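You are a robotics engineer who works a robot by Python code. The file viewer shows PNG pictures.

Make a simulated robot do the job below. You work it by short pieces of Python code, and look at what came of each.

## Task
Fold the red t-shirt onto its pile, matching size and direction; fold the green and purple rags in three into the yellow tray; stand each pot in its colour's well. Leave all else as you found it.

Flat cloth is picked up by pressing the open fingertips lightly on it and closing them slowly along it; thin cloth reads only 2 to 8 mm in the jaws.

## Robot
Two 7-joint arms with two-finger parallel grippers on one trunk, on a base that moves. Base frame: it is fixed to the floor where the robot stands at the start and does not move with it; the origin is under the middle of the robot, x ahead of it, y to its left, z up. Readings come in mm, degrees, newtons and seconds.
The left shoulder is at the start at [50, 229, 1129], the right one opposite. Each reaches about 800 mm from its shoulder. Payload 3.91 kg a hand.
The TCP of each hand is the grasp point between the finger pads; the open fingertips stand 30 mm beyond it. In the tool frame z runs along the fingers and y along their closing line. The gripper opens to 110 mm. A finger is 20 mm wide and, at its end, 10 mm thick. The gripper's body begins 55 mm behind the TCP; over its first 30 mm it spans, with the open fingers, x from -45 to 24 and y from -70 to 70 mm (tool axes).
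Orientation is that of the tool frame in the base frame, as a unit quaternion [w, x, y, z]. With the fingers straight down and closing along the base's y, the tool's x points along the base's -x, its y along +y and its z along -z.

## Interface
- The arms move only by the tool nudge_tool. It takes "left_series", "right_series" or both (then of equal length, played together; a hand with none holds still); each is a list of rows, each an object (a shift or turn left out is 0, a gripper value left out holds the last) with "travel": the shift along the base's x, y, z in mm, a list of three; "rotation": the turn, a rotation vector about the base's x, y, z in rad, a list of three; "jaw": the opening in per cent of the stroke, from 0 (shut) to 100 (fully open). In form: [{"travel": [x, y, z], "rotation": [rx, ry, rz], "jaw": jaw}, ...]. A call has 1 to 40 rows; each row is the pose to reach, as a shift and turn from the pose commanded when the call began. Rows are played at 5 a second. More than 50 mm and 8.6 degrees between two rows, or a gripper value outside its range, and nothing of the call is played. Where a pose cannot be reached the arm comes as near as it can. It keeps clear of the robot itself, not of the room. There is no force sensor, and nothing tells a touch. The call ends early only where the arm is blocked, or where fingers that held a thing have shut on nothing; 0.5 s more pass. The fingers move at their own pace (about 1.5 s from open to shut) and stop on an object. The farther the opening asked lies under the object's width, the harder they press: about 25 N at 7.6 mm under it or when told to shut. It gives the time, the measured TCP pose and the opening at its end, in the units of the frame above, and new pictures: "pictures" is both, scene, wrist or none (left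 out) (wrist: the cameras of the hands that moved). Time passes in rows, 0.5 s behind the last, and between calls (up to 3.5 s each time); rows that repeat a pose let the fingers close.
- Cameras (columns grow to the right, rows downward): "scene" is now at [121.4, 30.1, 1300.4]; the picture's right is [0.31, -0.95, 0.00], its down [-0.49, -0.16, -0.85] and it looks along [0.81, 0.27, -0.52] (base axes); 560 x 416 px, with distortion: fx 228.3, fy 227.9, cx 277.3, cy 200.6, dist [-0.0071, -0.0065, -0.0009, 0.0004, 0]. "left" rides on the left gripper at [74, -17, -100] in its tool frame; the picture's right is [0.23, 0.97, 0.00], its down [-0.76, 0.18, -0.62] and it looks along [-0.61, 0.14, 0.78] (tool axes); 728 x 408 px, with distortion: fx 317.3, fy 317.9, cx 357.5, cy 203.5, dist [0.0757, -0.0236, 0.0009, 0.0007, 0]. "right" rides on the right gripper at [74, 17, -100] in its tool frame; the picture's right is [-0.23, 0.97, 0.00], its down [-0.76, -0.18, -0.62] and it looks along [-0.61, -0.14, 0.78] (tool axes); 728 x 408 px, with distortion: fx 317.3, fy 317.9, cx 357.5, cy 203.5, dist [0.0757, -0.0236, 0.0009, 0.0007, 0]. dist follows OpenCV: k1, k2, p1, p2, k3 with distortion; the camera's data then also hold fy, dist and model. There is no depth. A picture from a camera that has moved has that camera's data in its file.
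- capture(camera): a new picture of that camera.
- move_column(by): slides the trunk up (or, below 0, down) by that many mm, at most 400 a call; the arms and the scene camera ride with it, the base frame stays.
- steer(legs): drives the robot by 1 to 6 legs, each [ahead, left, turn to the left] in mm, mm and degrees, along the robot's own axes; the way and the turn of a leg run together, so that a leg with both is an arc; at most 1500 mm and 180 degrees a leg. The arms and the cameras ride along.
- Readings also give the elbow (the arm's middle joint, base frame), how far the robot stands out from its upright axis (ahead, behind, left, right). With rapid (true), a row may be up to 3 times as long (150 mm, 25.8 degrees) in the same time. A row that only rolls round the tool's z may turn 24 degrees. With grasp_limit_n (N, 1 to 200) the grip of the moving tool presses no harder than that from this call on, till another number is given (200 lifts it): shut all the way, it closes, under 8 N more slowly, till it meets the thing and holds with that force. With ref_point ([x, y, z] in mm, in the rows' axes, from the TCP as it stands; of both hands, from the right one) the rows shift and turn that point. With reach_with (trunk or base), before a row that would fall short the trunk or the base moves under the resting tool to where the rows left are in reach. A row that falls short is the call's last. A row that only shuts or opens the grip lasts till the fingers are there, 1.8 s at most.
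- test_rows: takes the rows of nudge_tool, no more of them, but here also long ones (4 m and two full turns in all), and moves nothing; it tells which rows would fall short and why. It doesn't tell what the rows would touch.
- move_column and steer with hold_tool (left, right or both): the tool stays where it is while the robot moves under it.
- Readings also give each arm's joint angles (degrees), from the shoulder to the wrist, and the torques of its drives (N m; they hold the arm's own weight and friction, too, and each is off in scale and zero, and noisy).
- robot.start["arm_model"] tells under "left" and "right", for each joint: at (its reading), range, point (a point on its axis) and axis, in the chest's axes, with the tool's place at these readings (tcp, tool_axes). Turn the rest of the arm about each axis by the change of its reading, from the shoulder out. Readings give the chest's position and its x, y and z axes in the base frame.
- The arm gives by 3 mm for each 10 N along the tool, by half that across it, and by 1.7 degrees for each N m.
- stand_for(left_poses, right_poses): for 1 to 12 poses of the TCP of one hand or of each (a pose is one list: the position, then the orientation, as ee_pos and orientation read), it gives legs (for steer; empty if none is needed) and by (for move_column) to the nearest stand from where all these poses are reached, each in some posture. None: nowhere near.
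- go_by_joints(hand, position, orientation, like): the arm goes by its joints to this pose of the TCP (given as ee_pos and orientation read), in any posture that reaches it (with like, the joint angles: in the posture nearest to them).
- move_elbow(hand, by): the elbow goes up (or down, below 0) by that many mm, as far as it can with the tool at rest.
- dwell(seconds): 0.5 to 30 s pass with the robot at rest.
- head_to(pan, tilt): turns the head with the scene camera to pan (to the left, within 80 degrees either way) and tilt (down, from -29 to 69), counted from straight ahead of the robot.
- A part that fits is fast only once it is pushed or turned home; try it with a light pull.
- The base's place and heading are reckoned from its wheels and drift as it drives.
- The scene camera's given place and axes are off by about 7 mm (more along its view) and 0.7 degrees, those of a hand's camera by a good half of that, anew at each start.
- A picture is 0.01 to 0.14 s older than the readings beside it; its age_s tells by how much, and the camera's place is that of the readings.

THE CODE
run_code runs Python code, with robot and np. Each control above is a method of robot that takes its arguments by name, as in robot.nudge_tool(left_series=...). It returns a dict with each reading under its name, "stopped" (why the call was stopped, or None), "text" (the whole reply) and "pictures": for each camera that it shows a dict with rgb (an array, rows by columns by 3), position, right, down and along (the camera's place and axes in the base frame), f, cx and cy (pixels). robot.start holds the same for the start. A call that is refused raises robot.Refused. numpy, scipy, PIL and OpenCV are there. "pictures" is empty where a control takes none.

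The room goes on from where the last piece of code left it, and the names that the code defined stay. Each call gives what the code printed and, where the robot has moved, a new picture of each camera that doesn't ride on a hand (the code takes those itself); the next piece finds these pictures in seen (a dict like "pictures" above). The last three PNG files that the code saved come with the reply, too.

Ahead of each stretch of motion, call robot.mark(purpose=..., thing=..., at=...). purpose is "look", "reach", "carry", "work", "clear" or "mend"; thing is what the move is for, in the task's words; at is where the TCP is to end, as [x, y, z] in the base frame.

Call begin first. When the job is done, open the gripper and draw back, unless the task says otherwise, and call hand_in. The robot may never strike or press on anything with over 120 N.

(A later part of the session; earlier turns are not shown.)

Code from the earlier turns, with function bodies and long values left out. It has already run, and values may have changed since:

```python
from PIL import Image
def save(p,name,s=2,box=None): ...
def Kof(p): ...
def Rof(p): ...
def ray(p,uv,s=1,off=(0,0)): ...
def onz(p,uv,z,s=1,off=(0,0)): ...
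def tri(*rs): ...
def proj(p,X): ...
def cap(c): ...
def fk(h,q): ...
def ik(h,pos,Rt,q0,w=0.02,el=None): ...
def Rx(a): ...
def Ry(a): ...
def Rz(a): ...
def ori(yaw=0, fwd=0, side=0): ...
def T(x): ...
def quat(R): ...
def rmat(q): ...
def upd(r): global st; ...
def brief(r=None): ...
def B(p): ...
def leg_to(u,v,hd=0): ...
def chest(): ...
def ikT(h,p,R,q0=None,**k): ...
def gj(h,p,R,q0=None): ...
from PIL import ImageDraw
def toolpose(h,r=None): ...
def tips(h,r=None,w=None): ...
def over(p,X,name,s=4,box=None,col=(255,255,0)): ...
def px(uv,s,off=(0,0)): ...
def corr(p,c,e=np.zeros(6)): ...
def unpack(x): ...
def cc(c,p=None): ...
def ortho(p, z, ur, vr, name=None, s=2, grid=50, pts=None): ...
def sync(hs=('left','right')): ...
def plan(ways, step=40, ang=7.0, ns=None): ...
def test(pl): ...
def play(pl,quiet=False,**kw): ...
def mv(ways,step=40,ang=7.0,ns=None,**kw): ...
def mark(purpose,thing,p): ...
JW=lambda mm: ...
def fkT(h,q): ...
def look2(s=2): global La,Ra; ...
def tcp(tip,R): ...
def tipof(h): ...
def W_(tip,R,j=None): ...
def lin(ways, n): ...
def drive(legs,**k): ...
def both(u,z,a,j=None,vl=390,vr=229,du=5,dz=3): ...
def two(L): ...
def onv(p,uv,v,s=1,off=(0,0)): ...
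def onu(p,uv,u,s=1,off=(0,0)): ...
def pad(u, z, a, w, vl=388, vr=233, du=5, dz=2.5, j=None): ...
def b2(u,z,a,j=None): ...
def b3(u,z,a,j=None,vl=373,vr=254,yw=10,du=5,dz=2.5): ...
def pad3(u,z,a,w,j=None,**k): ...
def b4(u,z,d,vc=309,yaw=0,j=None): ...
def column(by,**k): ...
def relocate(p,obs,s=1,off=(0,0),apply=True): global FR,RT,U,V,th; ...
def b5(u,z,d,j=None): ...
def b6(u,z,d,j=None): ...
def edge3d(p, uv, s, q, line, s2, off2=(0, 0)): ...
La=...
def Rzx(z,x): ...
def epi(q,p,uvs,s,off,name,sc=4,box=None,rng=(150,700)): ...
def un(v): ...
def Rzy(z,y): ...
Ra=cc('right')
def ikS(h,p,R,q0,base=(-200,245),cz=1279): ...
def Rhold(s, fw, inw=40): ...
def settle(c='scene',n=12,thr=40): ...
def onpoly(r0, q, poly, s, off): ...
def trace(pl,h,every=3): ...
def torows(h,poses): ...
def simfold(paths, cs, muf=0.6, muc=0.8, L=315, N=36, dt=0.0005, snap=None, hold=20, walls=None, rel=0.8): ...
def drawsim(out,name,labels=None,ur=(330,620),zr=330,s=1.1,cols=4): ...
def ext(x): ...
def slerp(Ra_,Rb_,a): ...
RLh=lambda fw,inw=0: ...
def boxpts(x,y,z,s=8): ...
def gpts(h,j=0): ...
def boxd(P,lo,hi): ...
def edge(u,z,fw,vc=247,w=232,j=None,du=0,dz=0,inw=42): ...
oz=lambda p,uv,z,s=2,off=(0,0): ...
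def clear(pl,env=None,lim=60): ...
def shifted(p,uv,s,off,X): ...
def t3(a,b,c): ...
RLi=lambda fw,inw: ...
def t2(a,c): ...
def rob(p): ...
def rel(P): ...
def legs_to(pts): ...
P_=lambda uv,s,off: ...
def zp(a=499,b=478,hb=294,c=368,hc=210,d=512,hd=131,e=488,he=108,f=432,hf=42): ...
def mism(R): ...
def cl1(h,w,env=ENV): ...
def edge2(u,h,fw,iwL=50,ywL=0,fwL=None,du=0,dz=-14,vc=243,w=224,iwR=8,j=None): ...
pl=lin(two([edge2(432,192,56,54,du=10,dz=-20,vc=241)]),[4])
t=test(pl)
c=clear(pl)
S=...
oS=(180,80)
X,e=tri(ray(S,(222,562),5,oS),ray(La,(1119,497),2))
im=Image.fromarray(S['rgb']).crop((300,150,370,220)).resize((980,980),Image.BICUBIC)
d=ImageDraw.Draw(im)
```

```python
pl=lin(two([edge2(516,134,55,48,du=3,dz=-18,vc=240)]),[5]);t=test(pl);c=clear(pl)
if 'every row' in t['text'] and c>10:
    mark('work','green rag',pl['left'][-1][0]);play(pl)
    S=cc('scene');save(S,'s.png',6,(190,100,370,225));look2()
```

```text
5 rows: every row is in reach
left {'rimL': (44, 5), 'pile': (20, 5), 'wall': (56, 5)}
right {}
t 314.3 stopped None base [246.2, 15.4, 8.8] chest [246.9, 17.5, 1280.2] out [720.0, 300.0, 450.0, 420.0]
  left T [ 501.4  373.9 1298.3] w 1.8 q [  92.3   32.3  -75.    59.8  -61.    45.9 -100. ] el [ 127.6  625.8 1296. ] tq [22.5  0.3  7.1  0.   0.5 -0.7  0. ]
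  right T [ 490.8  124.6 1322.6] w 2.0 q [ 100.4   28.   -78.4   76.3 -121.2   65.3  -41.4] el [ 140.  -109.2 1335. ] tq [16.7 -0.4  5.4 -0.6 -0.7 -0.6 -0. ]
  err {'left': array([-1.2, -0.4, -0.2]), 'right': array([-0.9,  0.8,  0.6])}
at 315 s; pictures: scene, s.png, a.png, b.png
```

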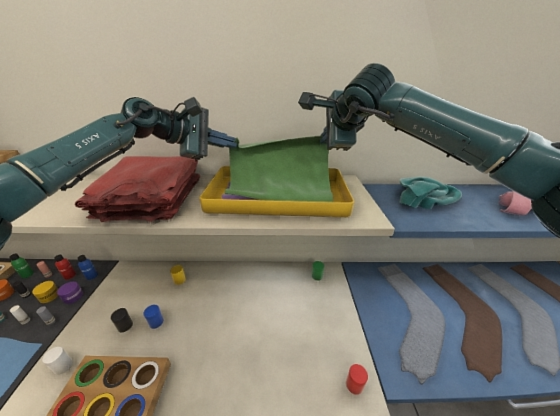

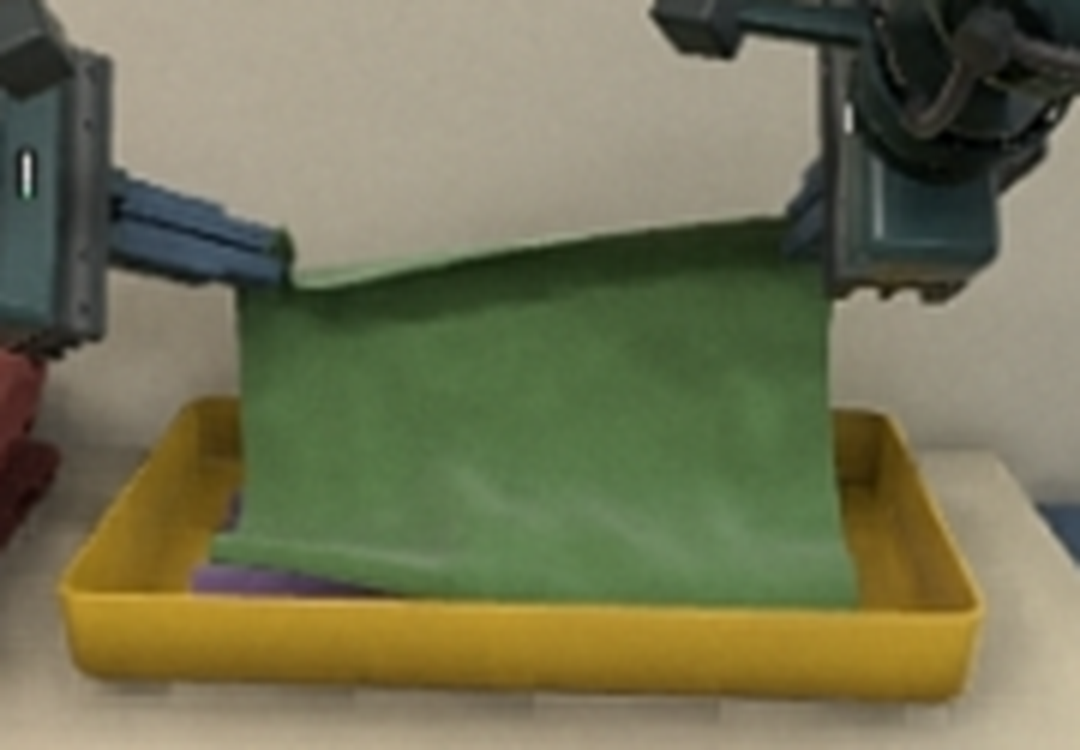

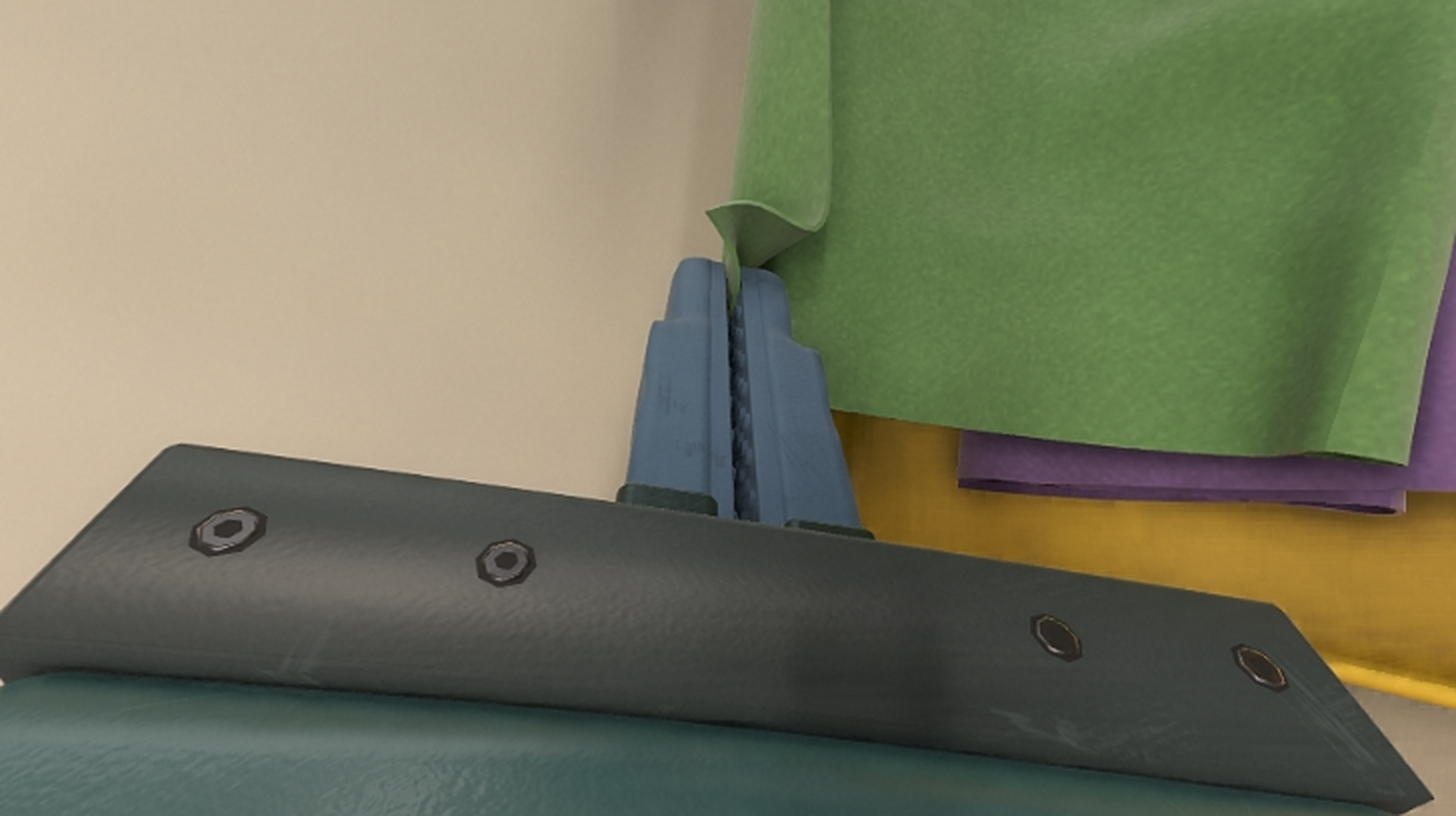

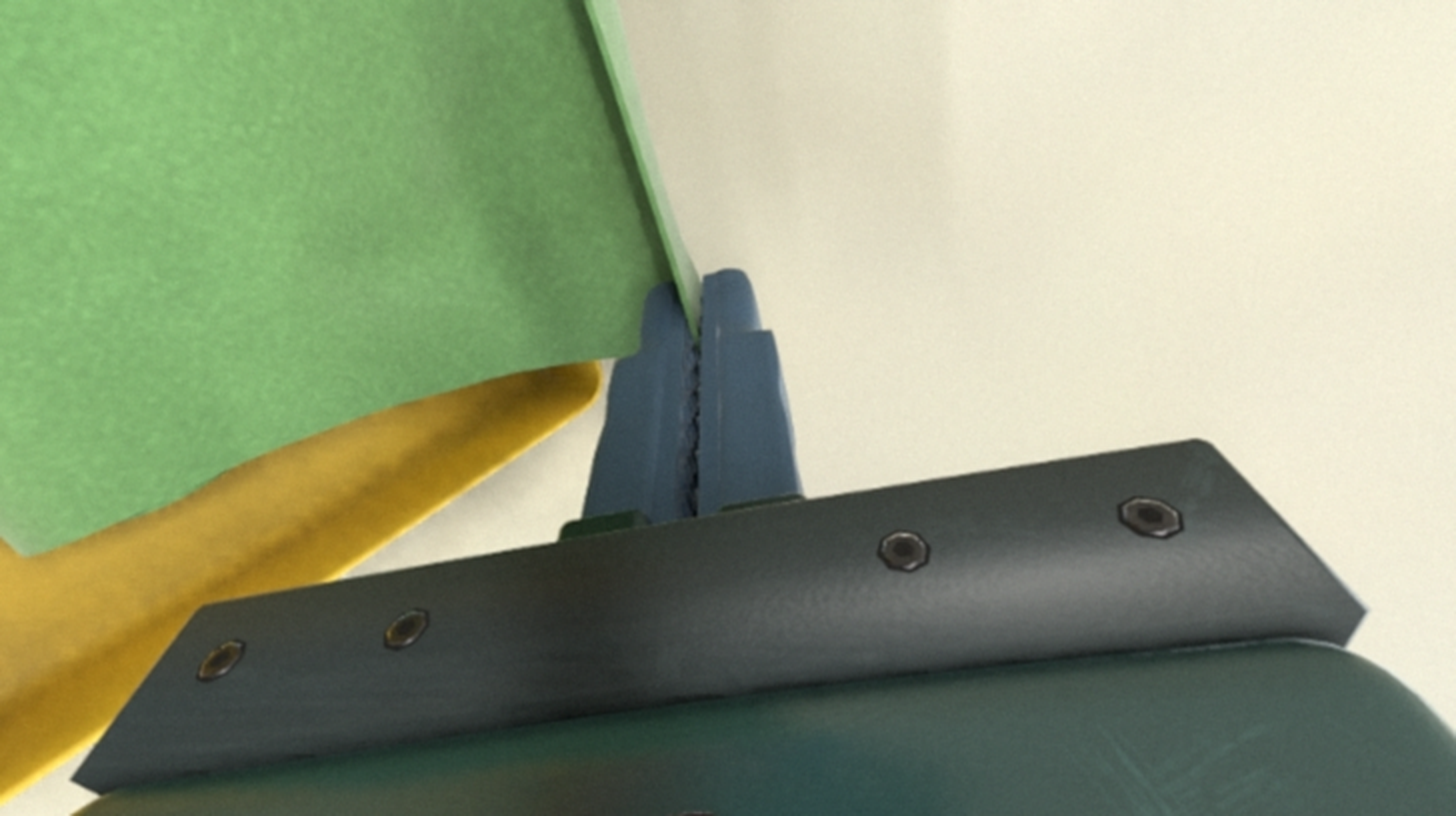

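```python
X,e=tri(ray(S,(212,552),6,(190,100)),ray(La,(1408,465),2));print('fold L',T(X),e,oz(La,(1408,465),1194),oz(La,(1450,230),1192))
print('fold R',oz(Ra,(30,555),1186))
pl=plan(two([edge2(486,110,48,34,-24,42,du=19,dz=-10,vc=237,w=222),edge2(429,45,34,10,-60,26,du=24,dz=3,vc=236,w=222)]),ns=[4,8],ang=8);t=test(pl);c=clear(pl)
if 'every row' in t['text'] and c>10:
    mark('work','green rag',pl['left'][-1][0]);play(pl)
    S=cc('scene');save(S,'s.png',6,(190,100,370,225));look2()
```

```text
fold L [ 417.7  371.3 1198.6] [2.0, 2.0] [ 418.  369. 1194.] [ 412.  320. 1192.]
fold R [ 400.  113. 1186.]
12 rows: every row is in reach
left {'rimL': (40, 12), 'pile': (18, 12), 'wall': (38, 4)}
right {'rimF': (42, 12), 'rimR': (34, 12)}
t 317.6 stopped None base [246.2, 15.4, 8.8] chest [247.0, 17.4, 1280.1] out [690.0, 300.0, 340.0, 450.0]
  left T [ 451.1  361.5 1246.4] w 1.8 q [ 101.5   12.6  -84.5   31.8  -66.3   90.4 -130. ] el [ 157.3  525.2 1343. ] tq [22.8  0.2  4.2  0.1  0.4 -0.3  0.1]
  right T [ 411.   121.2 1241.6] w 2.0 q [  97.7   33.4  -79.7   88.  -107.    78.6  -36.7] el [ 129.9 -135.8 1320. ] tq [16.1 -0.2  6.  -0.5 -0.4 -0.4 -0.1]
  err {'left': array([0.1, 0.6, 0.8]), 'right': array([-1.4,  0.4,  1. ])}
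at 318 s; pictures: scene, s.png, a.png, b.png
```

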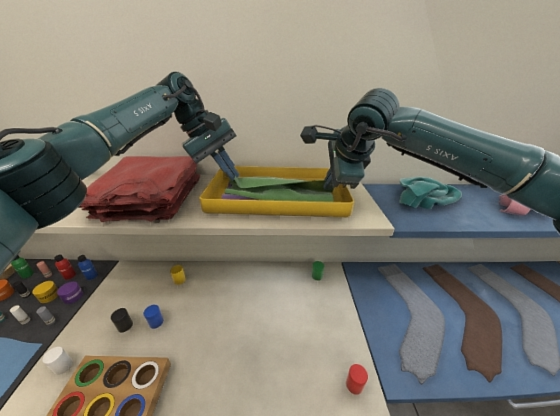

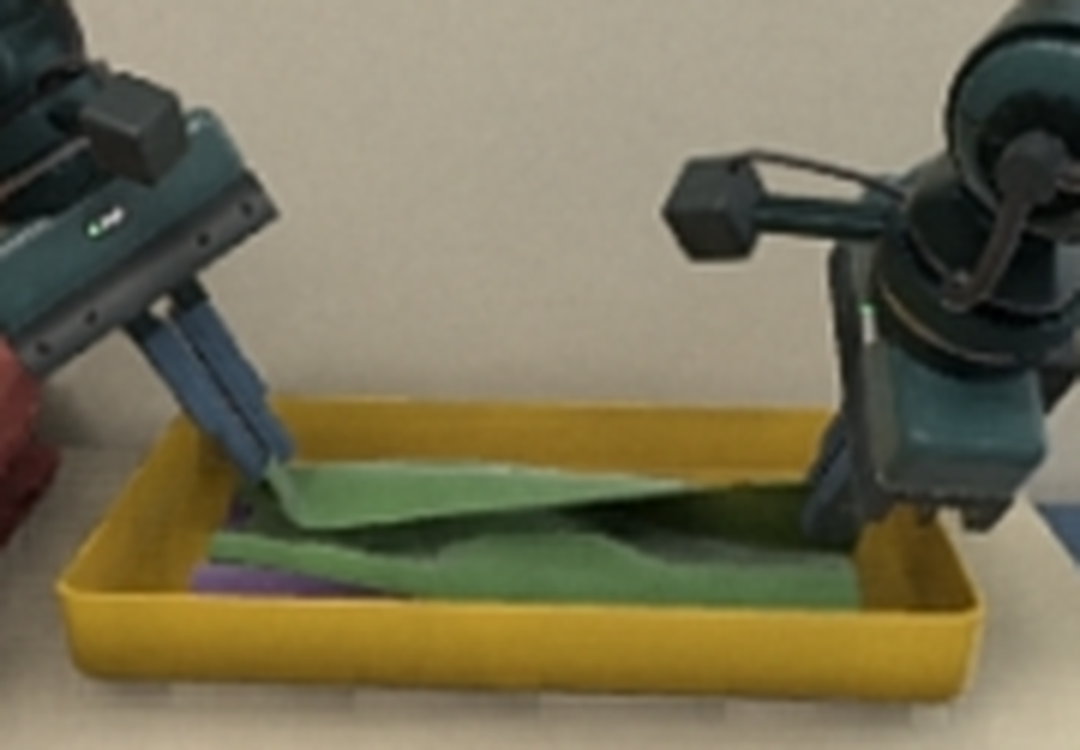

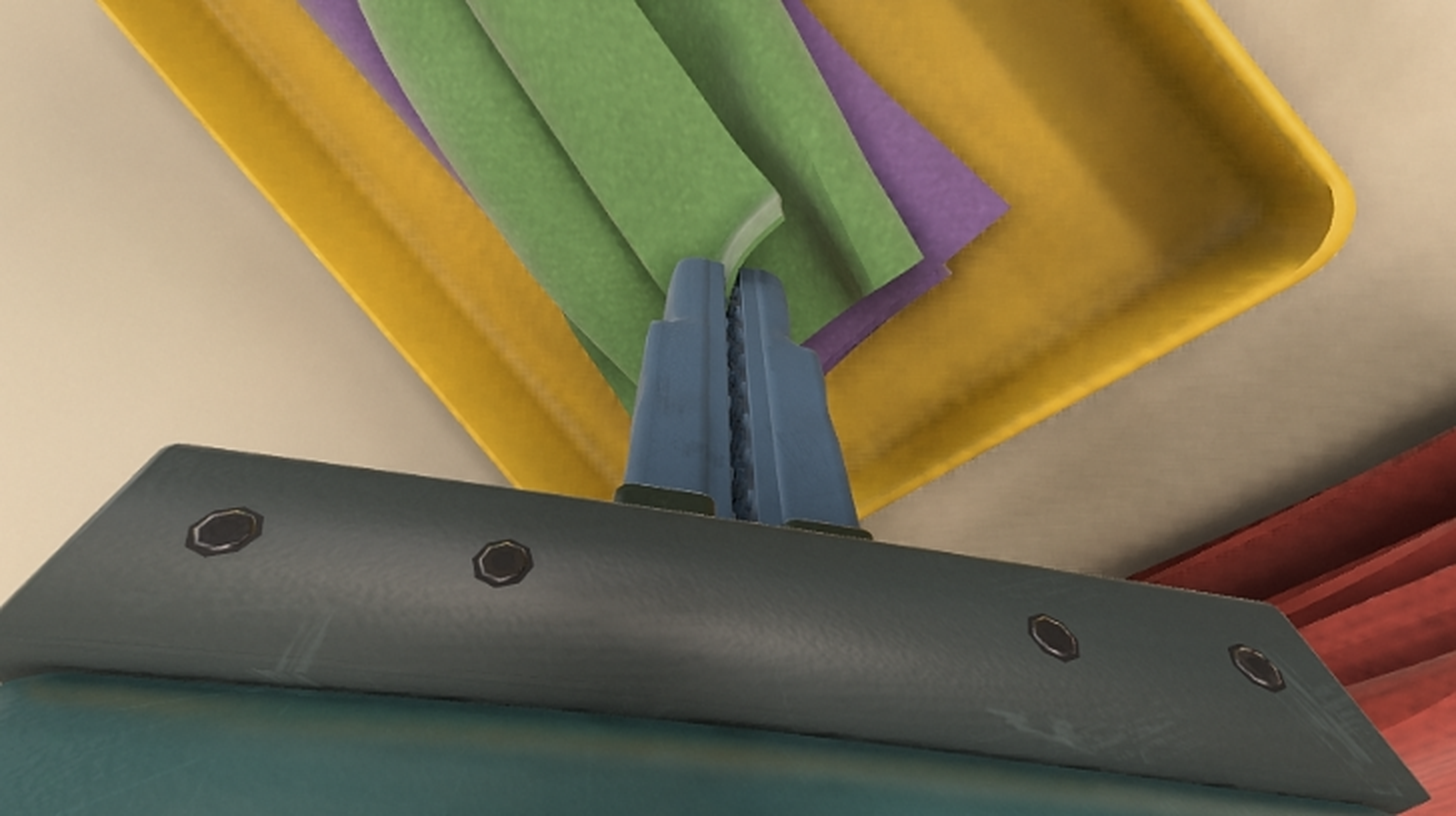

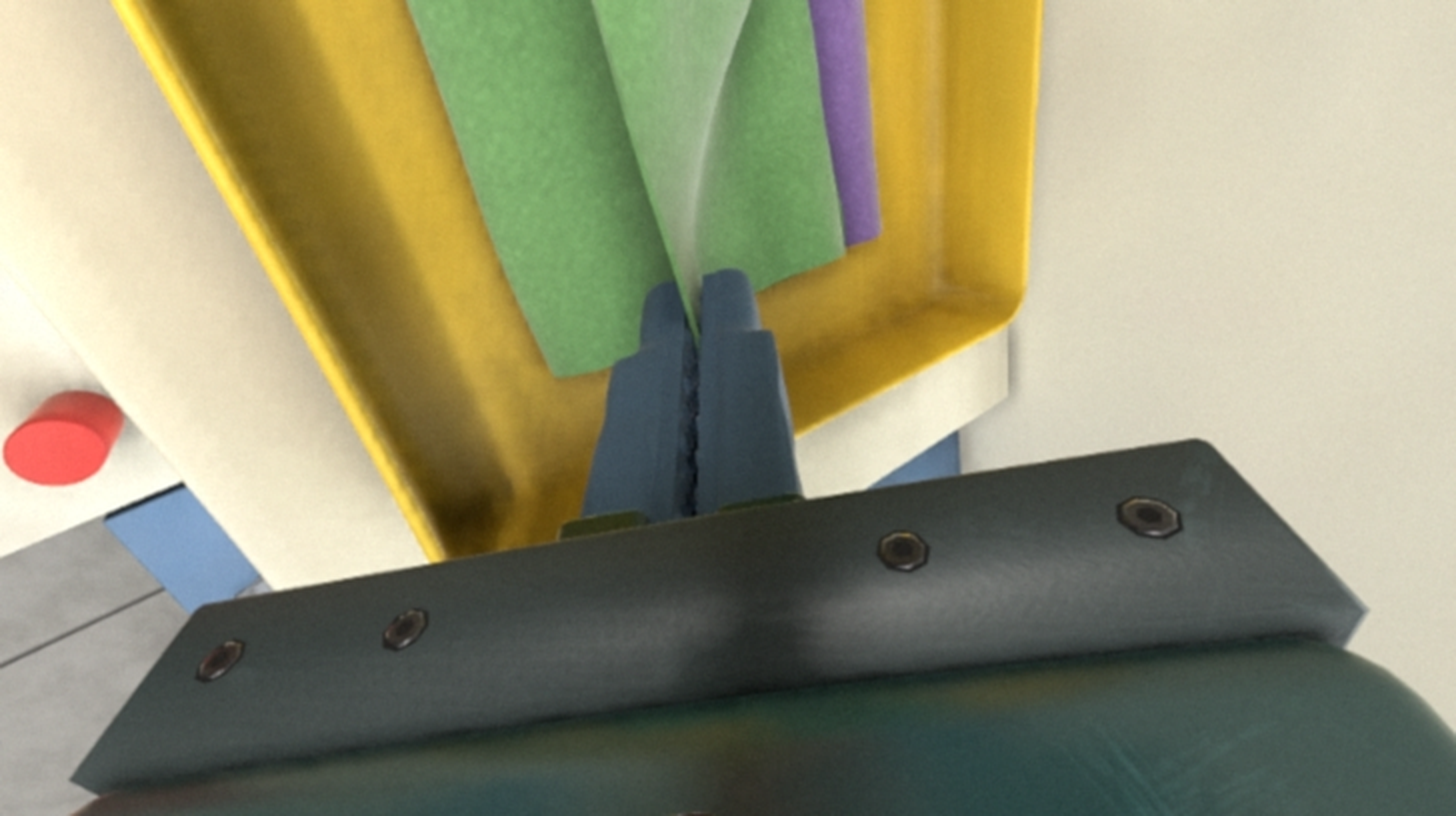

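```python
print('fold2 R',oz(Ra,(845,257),1192),oz(Ra,(808,5),1195),'fold1 R',oz(Ra,(556,377),1186),oz(Ra,(408,5),1186),'purple',oz(Ra,(880,237),1180))
print('fold2 L',[oz(La,uv,1197) for uv in [(360,10),(400,90),(470,195),(565,315),(635,385)]],'free',oz(La,(630,412),1184))
print('fold1 L',oz(La,(922,260),1196),oz(La,(785,5),1190))
print('top edge',[oz(La,uv,1212) for uv in [(640,5),(710,100),(778,195)]],'step',[oz(La,uv,1218) for uv in [(470,5),(560,150),(665,290)]])
oS=(190,100)
print('hump',onu(S,(540,535),425,6,oS),onu(S,(420,565),415,6,oS),onu(S,(700,560),415,6,oS),'top',onu(S,(440,463),495,6,oS),onu(S,(440,463),460,6,oS),onu(S,(680,483),490,6,oS))
X,e=tri(ray(S,(300,525),6,oS),ray(La,(778,195),2));print(T(X),e)
save(S,'s.png',10,(215,160,345,215))
```

```text
fold2 R [ 491.  112. 1192.] [ 487.  179. 1195.] fold1 R [ 396.  113. 1186.] [ 397.  195. 1186.] purple [ 517.  108. 1180.]
fold2 L [array([ 488.,  218., 1197.]), array([ 496.,  238., 1197.]), array([ 502.,  271., 1197.]), array([ 506.,  314., 1197.]), array([ 504.,  344., 1197.])] free [ 522.  347. 1184.]
fold1 L [ 421.  371. 1196.] [ 409.  308. 1190.]
top edge [array([ 427.,  291., 1212.]), array([ 429.,  315., 1212.]), array([ 431.,  339., 1212.])] step [array([ 453.,  262., 1218.]), array([ 460.,  296., 1218.]), array([ 464.,  336., 1218.])]
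hump [ 425.   241.5 1203.1] [ 415.   289.6 1194.3] [ 415.   177.6 1197.5] top [ 495.   286.7 1203.6] [ 460.   283.9 1219. ] [ 490.   179.2 1196.9]
[ 432.7  338.8 1203.4] [1.1, 1.1]
at 318 s; pictures: s.png
```

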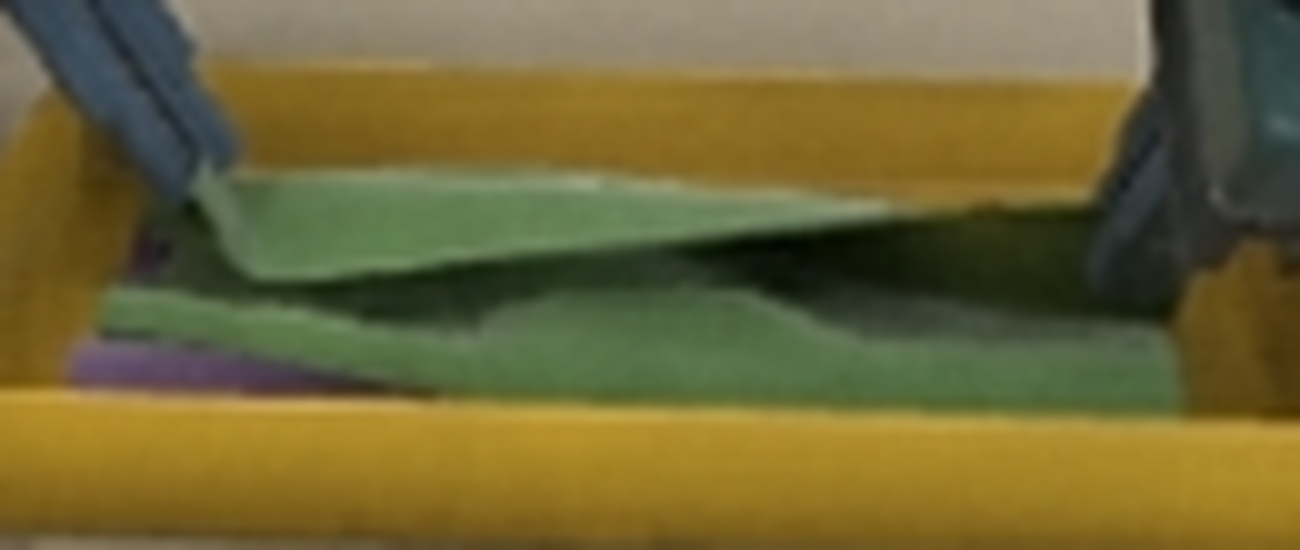

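```python
def zp(a=488,b=466,hb=294,c=374,hc=219,d=516,hd=134,e=486,he=110,f=429,hf=45):
    return [(0,a,345,24),(0.8,a,345,24),(1.2,a,322,24),(1.8,b,hb,26),(3.0,c,hc,34),(3.4,c,hc,34),(4.4,516,134,35),(4.8,d,hd,35),(5.4,e,he,42),(6.8,f,hf,56),(7.1,f,hf,56)]
var=[dict(),dict(d=522,hd=118,e=497,he=100),dict(d=525,hd=112,e=502,he=96),dict(d=525,hd=105,e=505,he=90)]
cs=[15,17,19,21]
o=simfold2([zp(**v) for v in var for c_ in cs],cs*len(var),0.9,0.9,L=323,snap=[3.3,4.8,5.4,7.0]);drawsim(o,'s.png',zr=200)
for k,(x,y) in enumerate(zip(list(o.values())[-1],list(o.values())[-2])): print(k//4,cs[k%4],ext(x),ext(y))
```

```text
0 15 ([496, 395, 497, 399], 27) ([496, 397, 496, 419], 60)
0 17 ([497, 395, 493, 396], 29) ([497, 398, 496, 419], 60)
0 19 ([497, 401, 503, 399], 31) ([496, 407, 503, 419], 60)
0 21 ([496, 417, 537, 445], 34) ([498, 416, 511, 419], 60)
1 15 ([495, 390, 491, 394], 27) ([495, 392, 493, 419], 60)
1 17 ([497, 391, 490, 394], 28) ([496, 393, 494, 419], 60)
1 19 ([497, 392, 497, 410], 31) ([497, 394, 496, 419], 60)
1 21 ([499, 389, 492, 409], 33) ([499, 394, 496, 419], 60)
2 15 ([495, 389, 490, 394], 27) ([495, 392, 493, 419], 60)
2 17 ([497, 390, 487, 391], 29) ([496, 392, 493, 419], 60)
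2 19 ([498, 391, 496, 411], 31) ([498, 393, 494, 419], 60)
2 21 ([499, 387, 490, 410], 33) ([499, 393, 495, 419], 60)
3 15 ([495, 389, 490, 394], 27) ([495, 392, 494, 419], 60)
3 17 ([496, 389, 485, 391], 29) ([496, 391, 493, 419], 60)
3 19 ([497, 388, 493, 412], 32) ([497, 391, 493, 419], 60)
3 21 ([499, 385, 488, 410], 33) ([499, 391, 493, 419], 60)
at 318 s; pictures: s.png
```

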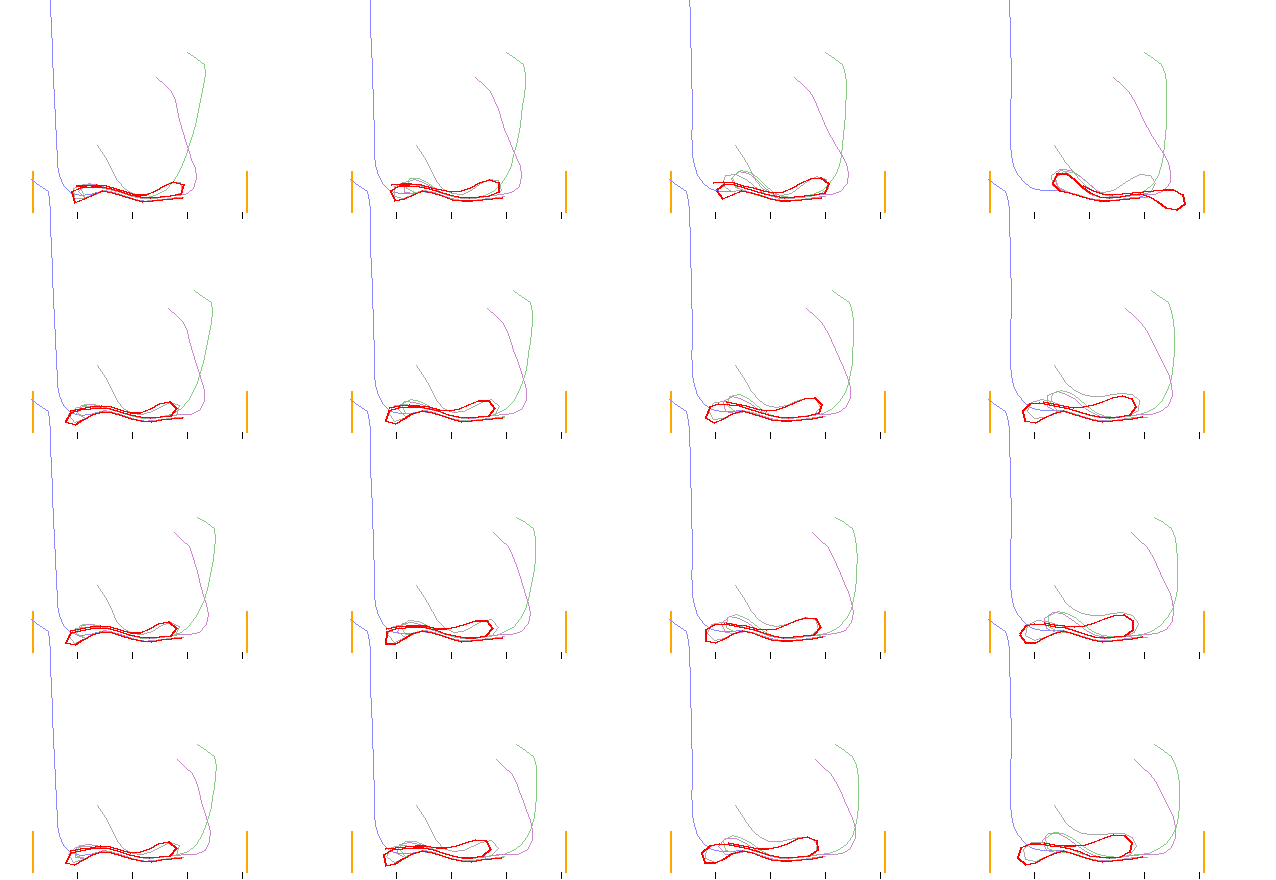

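```python
pl=plan(two([edge2(450,76,38,12,-46,36,du=34,dz=22,vc=236,w=219),edge2(428,41,34,10,-56,27,du=25,dz=2,vc=236,w=222)]),ns=[5,7],ang=8);t=test(pl);c=clear(pl)
if 'every row' in t['text'] and c>9:
    mark('mend','green rag',pl['left'][-1][0]);play(pl)
    S=cc('scene');save(S,'s.png',9,(210,140,350,220));look2()
```

```text
12 rows: every row is in reach
left {'rimF': (58, 12), 'rimL': (36, 12), 'pile': (15, 12)}
right {'shelf': (59, 12), 'rimF': (39, 12), 'rimR': (32, 12)}
t 320.8 stopped None base [246.2, 15.3, 8.8] chest [247.1, 17.4, 1280.1] out [690.0, 300.0, 360.0, 450.0]
  left T [ 449.4  361.  1240.7] w 1.8 q [ 100.6   16.7  -84.1   40.1  -67.3   86.  -123. ] el [ 153.5  547.  1338.1] tq [23.6 -0.6  5.  -0.3  0.3 -0.2  0.1]
  right T [ 410.5  121.7 1237. ] w 2.0 q [  97.2   33.5  -79.7   88.4 -107.5   78.4  -36.4] el [ 130.  -135.8 1316.9] tq [15.5  0.4  6.1  0.  -0.4 -0.4 -0.1]
  err {'left': array([-0.4, -0. ,  0.4]), 'right': array([-0.9,  0.9,  0.4])}
at 321 s; pictures: scene, s.png, a.png, b.png
```

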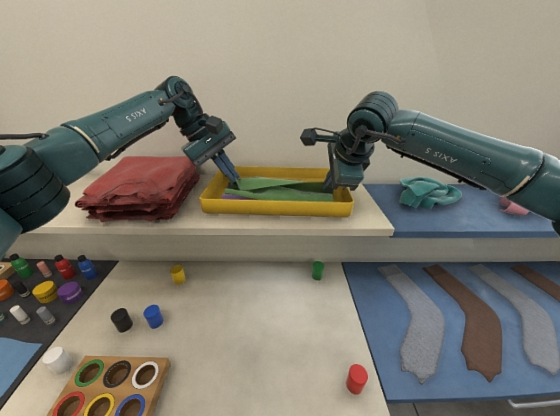

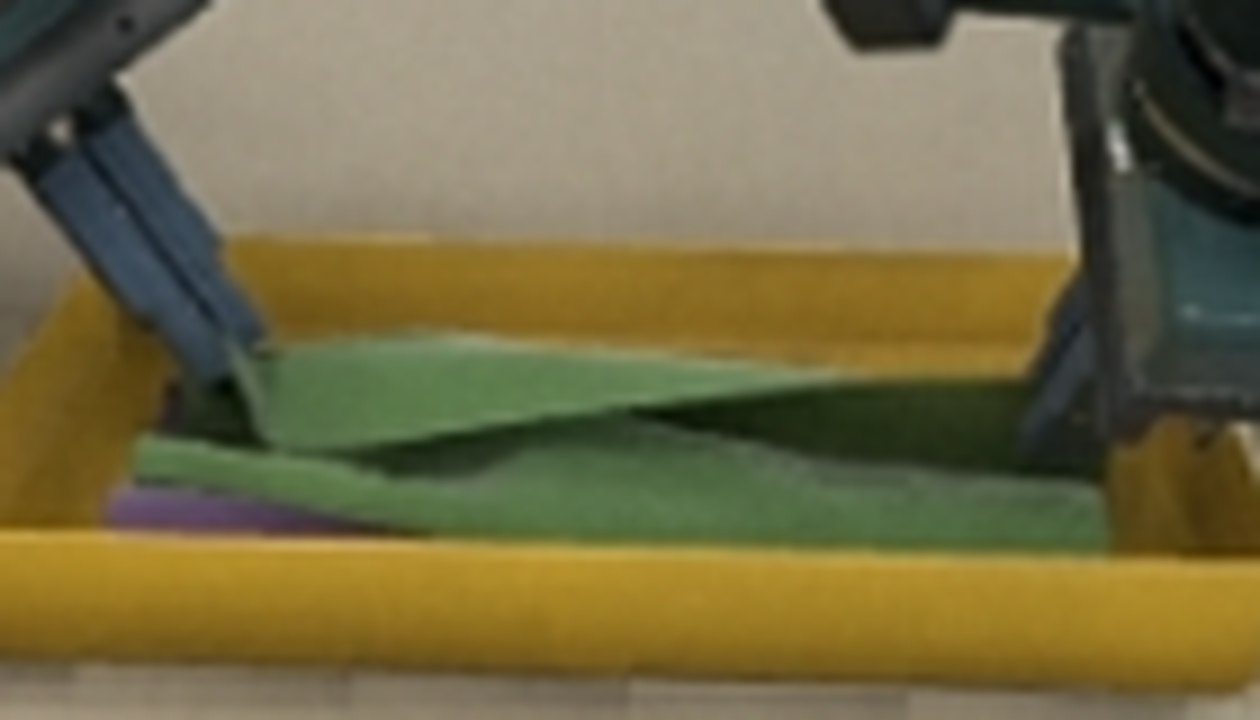

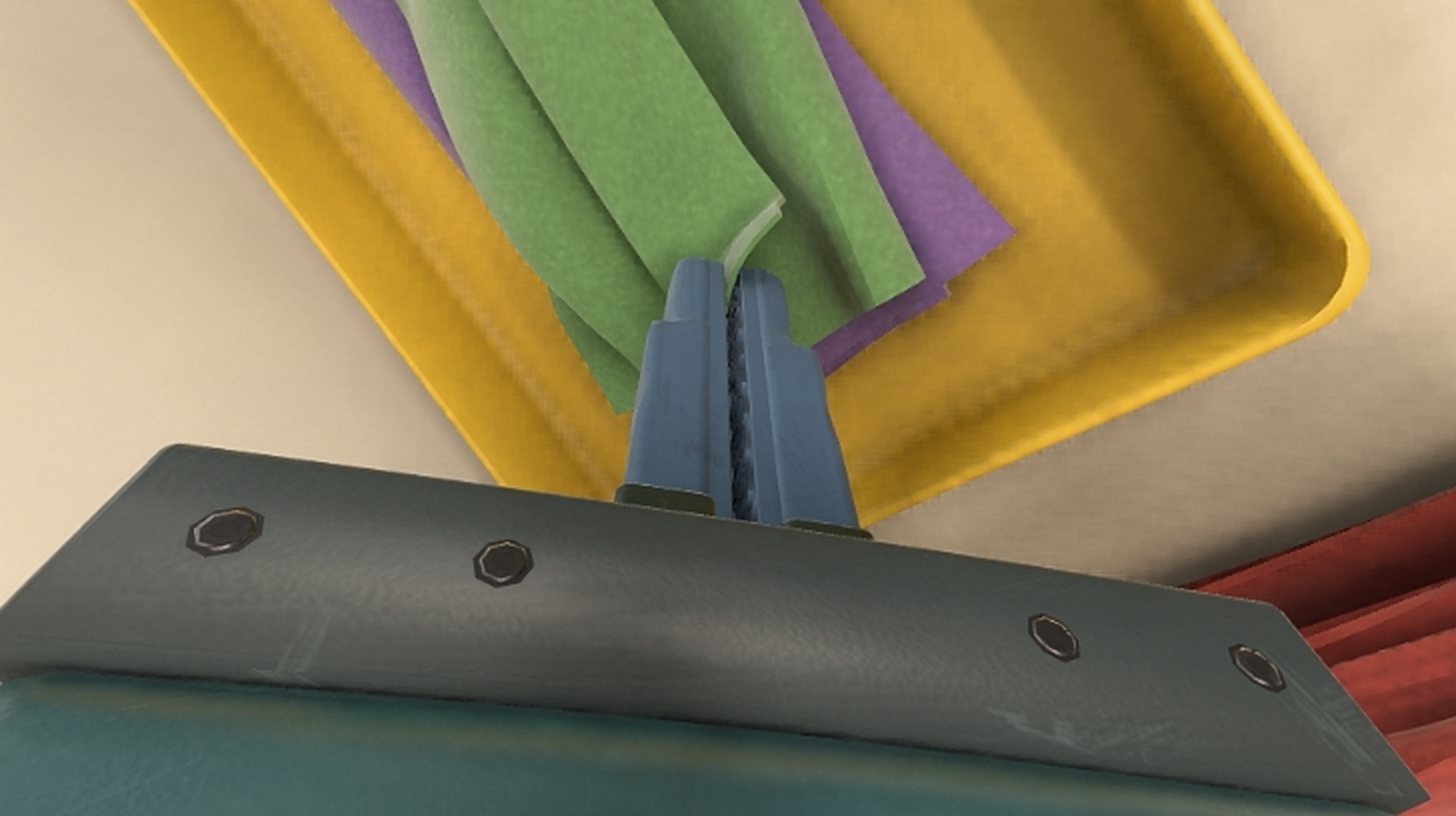

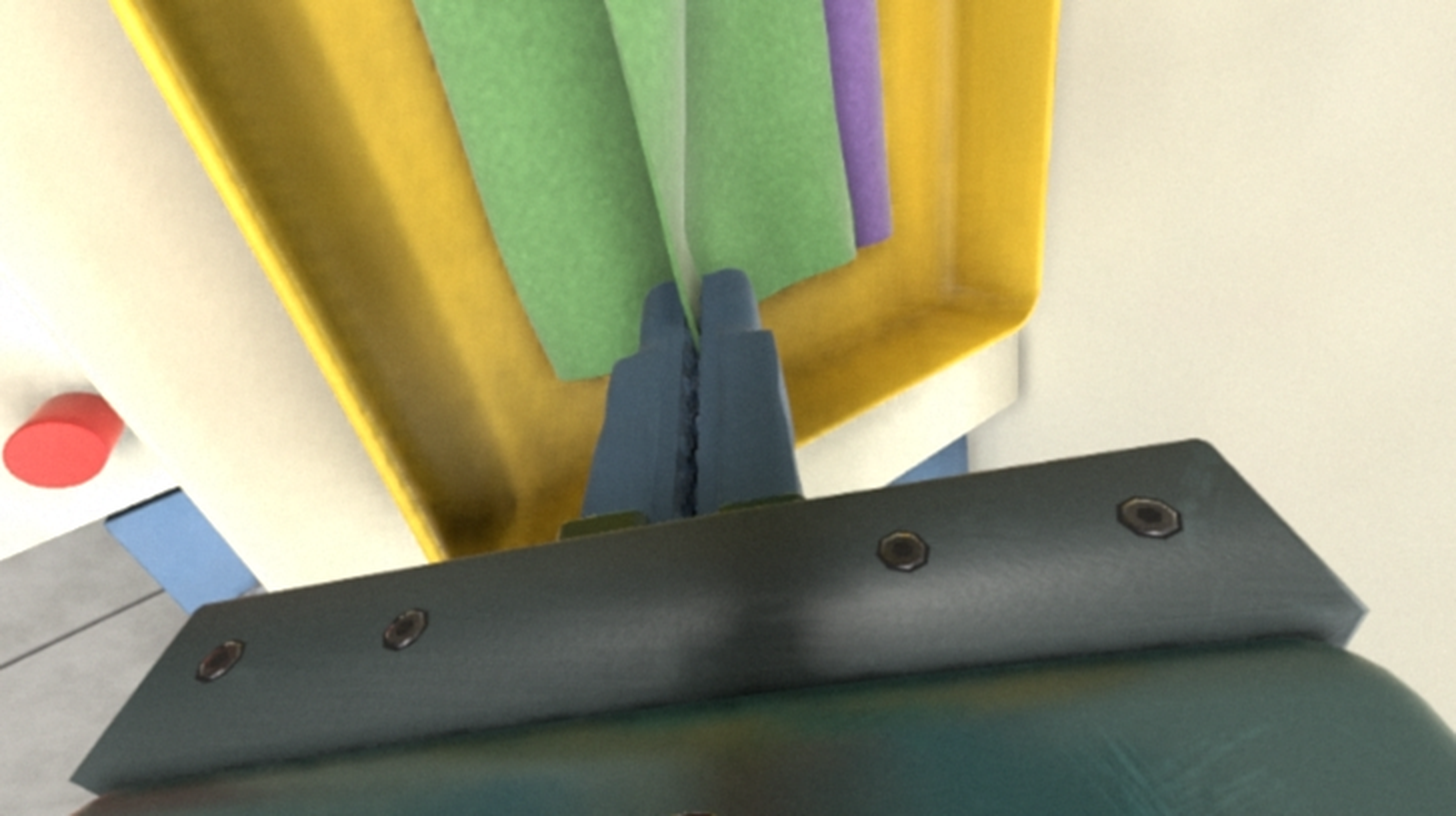

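```python
pl=plan(two([edge2(478,115,48,30,-28,44,du=15,dz=0,vc=238,w=220),edge2(440,215,58,48,du=5,dz=-14,vc=241),edge2(480,305,65,47,vc=243),edge2(515,340,67,46,vc=245)]),ns=[6,5,5,5],ang=8);t=test(pl);c=clear(pl)
if 'every row' in t['text'] and c>9:
    mark('mend','green rag',pl['left'][-1][0]);play(pl);upd(robot.dwell(seconds=1.5))
    S=cc('scene');save(S,'s.png',4,(170,10,400,230));look2()
```

```text
21 rows: every row is in reach
left {'rimL': (41, 1), 'pile': (15, 1), 'wall': (53, 5)}
right {'rimF': (39, 1), 'rimR': (37, 1)}
t 326.1 stopped None base [246.2, 15.4, 8.8] chest [247.0, 17.6, 1278.9] out [720.0, 300.0, 390.0, 370.0]
  left T [ 495.5  379.  1505.6] w 1.8 q [ 111.8   22.   -70.4   39.6  -63.2   56.6 -103.1] el [ 127.2  575.1 1395.1] tq [21.1 -0.7  4.8  0.5  0.4 -1.   0.1]
  right T [ 486.9  129.2 1522.1] w 2.0 q [ 117.    17.6  -72.4   55.3 -117.2   67.3  -54.8] el [ 127.6  -56.8 1421. ] tq [16.2  0.7  4.   0.1 -0.6 -0.8 -0.1]
  err {'left': array([-0.3,  0.5,  0.5]), 'right': array([-0.7,  0.4, -0.5])}
at 328 s; pictures: scene, s.png, a.png, b.png
```

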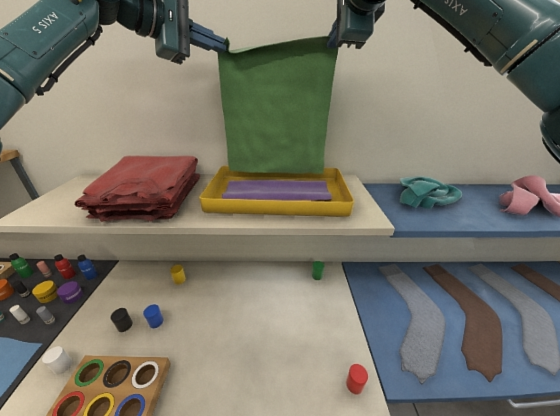

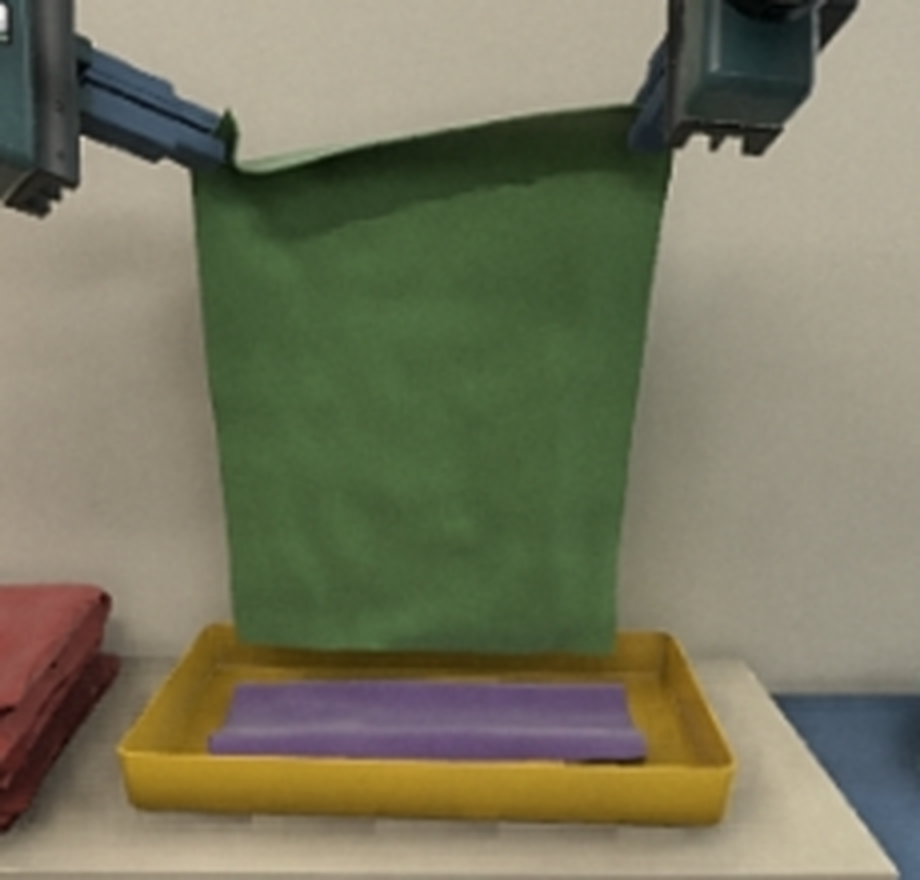

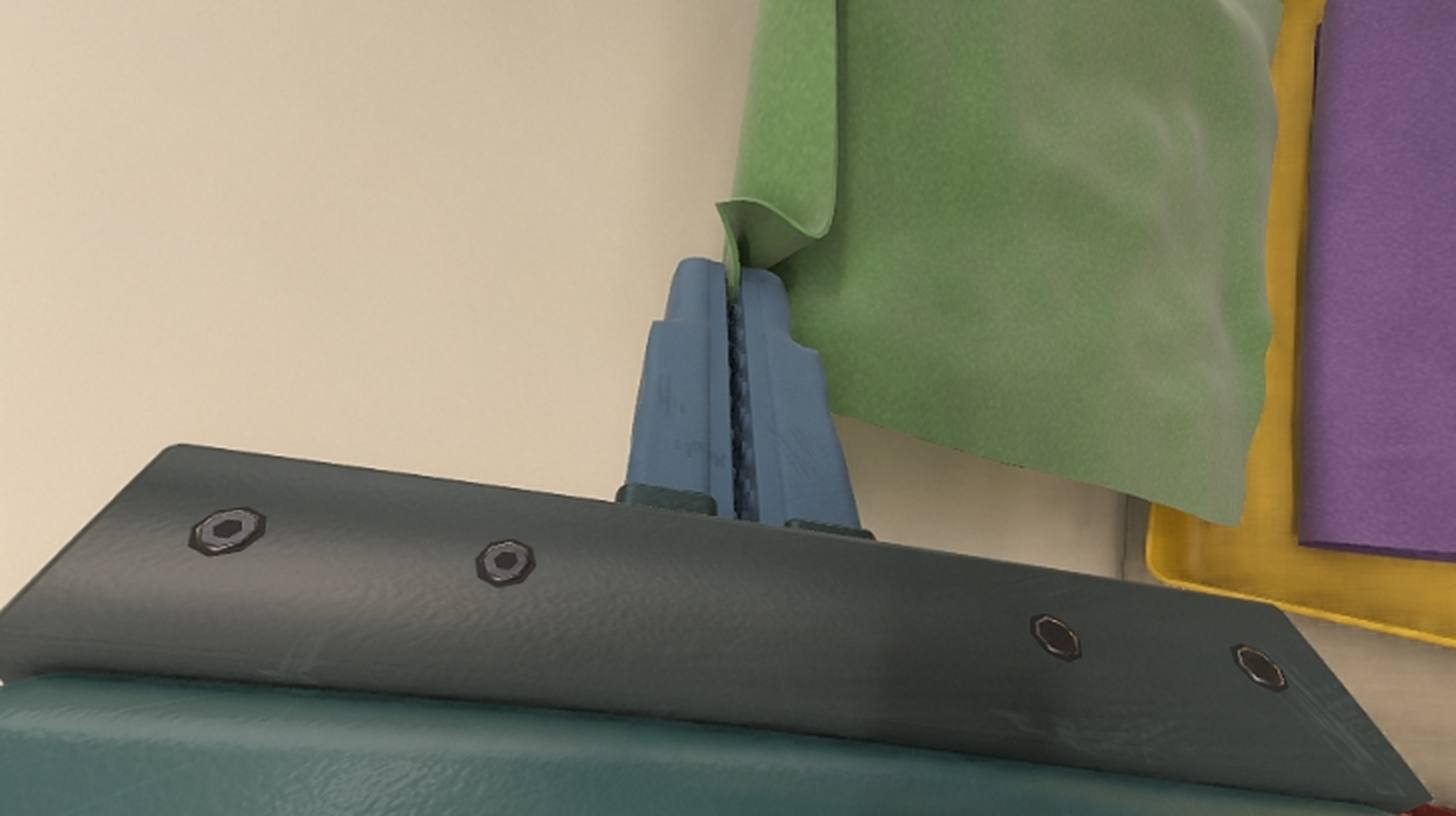

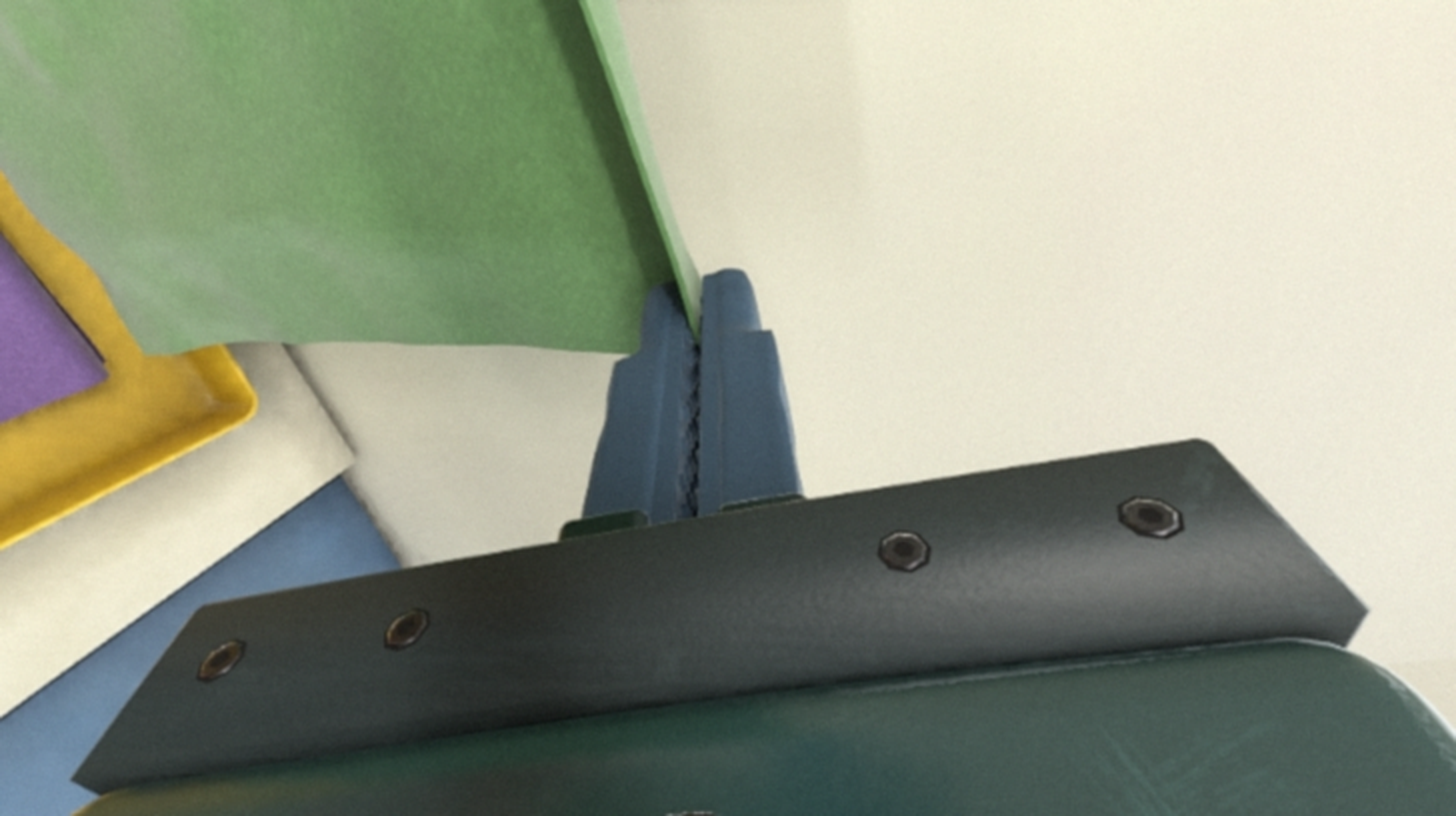

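```python
S=cc('scene');look2();oS=(220,150)
save(S,'s.png',12,(220,150,335,190))
def edgecols(p,cols,r0,r1):
    out=[]
    for c_ in cols:
        g=p['rgb'][r0:r1,c_].astype(float);s=g[:,1]-g[:,0];thr=(s[:3].mean()+s[-2:].mean())/2;i=np.argmax(s<thr);out.append((c_,r0+i-1+(s[i-1]-thr)/(s[i-1]-s[i])))
    return out
ES=edgecols(S,range(231,323,3),164,178);ES=[(229.5,ES[0][1]-.3)]+ES+[(322.6,ES[-1][1])]
def edgerows(p,rows,c0,c1):
    out=[]
    for r_ in rows:
        g=p['rgb'][r_,c0:c1].astype(float);s=g[:,0]-g[:,2]-(g[:,1]-g[:,0]);i=np.argmax(s>70);out.append((c0+i-.5,r_))
    return out
for uv in edgerows(La,[258,235,210,180,150,110,70,30,3],600,660): print('L',uv,onpoly(ray(La,uv),S,ES,1,(0,0)))
for uv in [(145,354),(115,305),(80,258),(40,225),(3,178)]: print('R',uv,onpoly(ray(Ra,uv,2),S,ES,1,(0,0)))
print('purple far',[oz(La,uv,1178) for uv in [(1299,540),(1303,300),(1318,30)]],[oz(Ra,uv,1178) for uv in [(106,372),(3,235)]],'tray back',oz(La,(1190,530),1172),oz(La,(1150,540),1208))
```

```text
L (np.float64(619.5), 258) (array([ 527.5,  370.4, 1206.4]), 0.0)
L (np.float64(621.5), 235) (array([ 527.2,  349.1, 1204.9]), 0.0)
L (np.float64(628.5), 210) (array([ 523.2,  325.7, 1204. ]), 0.0)
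L (np.float64(631.5), 180) (array([ 521.8,  297.6, 1204.7]), 0.0)
L (np.float64(633.5), 150) (array([ 521.1,  269. , 1205.8]), 0.0)
L (np.float64(632.5), 110) (array([ 523.8,  228.6, 1205. ]), 0.1)
L (np.float64(637.5), 70) (array([ 522.8,  187. , 1202.7]), 0.1)
L (np.float64(635.5), 30) (array([ 527. ,  141.5, 1201.1]), 0.0)
L (np.float64(640.5), 3) (array([ 522.1,  120.3, 1205.2]), 2.8)
R (145, 354) (array([ 528.3,  118.9, 1200.8]), 2.0)
R (115, 305) (array([ 531. ,  140.4, 1199.4]), 0.0)
R (80, 258) (array([ 530.6,  162.5, 1201.3]), 0.0)
R (40, 225) (array([ 526. ,  178.4, 1202.1]), 0.0)
R (3, 178) (array([ 525.9,  197.6, 1201.5]), 0.0)
purple far [array([ 516.,  376., 1178.]), array([ 518.,  261., 1178.]), array([ 517.,  118., 1178.])] [array([ 519.,  112., 1178.]), array([ 521.,  178., 1178.])] tray back [ 560.  377. 1172.] [ 562.  386. 1208.]
at 328 s; pictures: a.png, b.png, s.png
```

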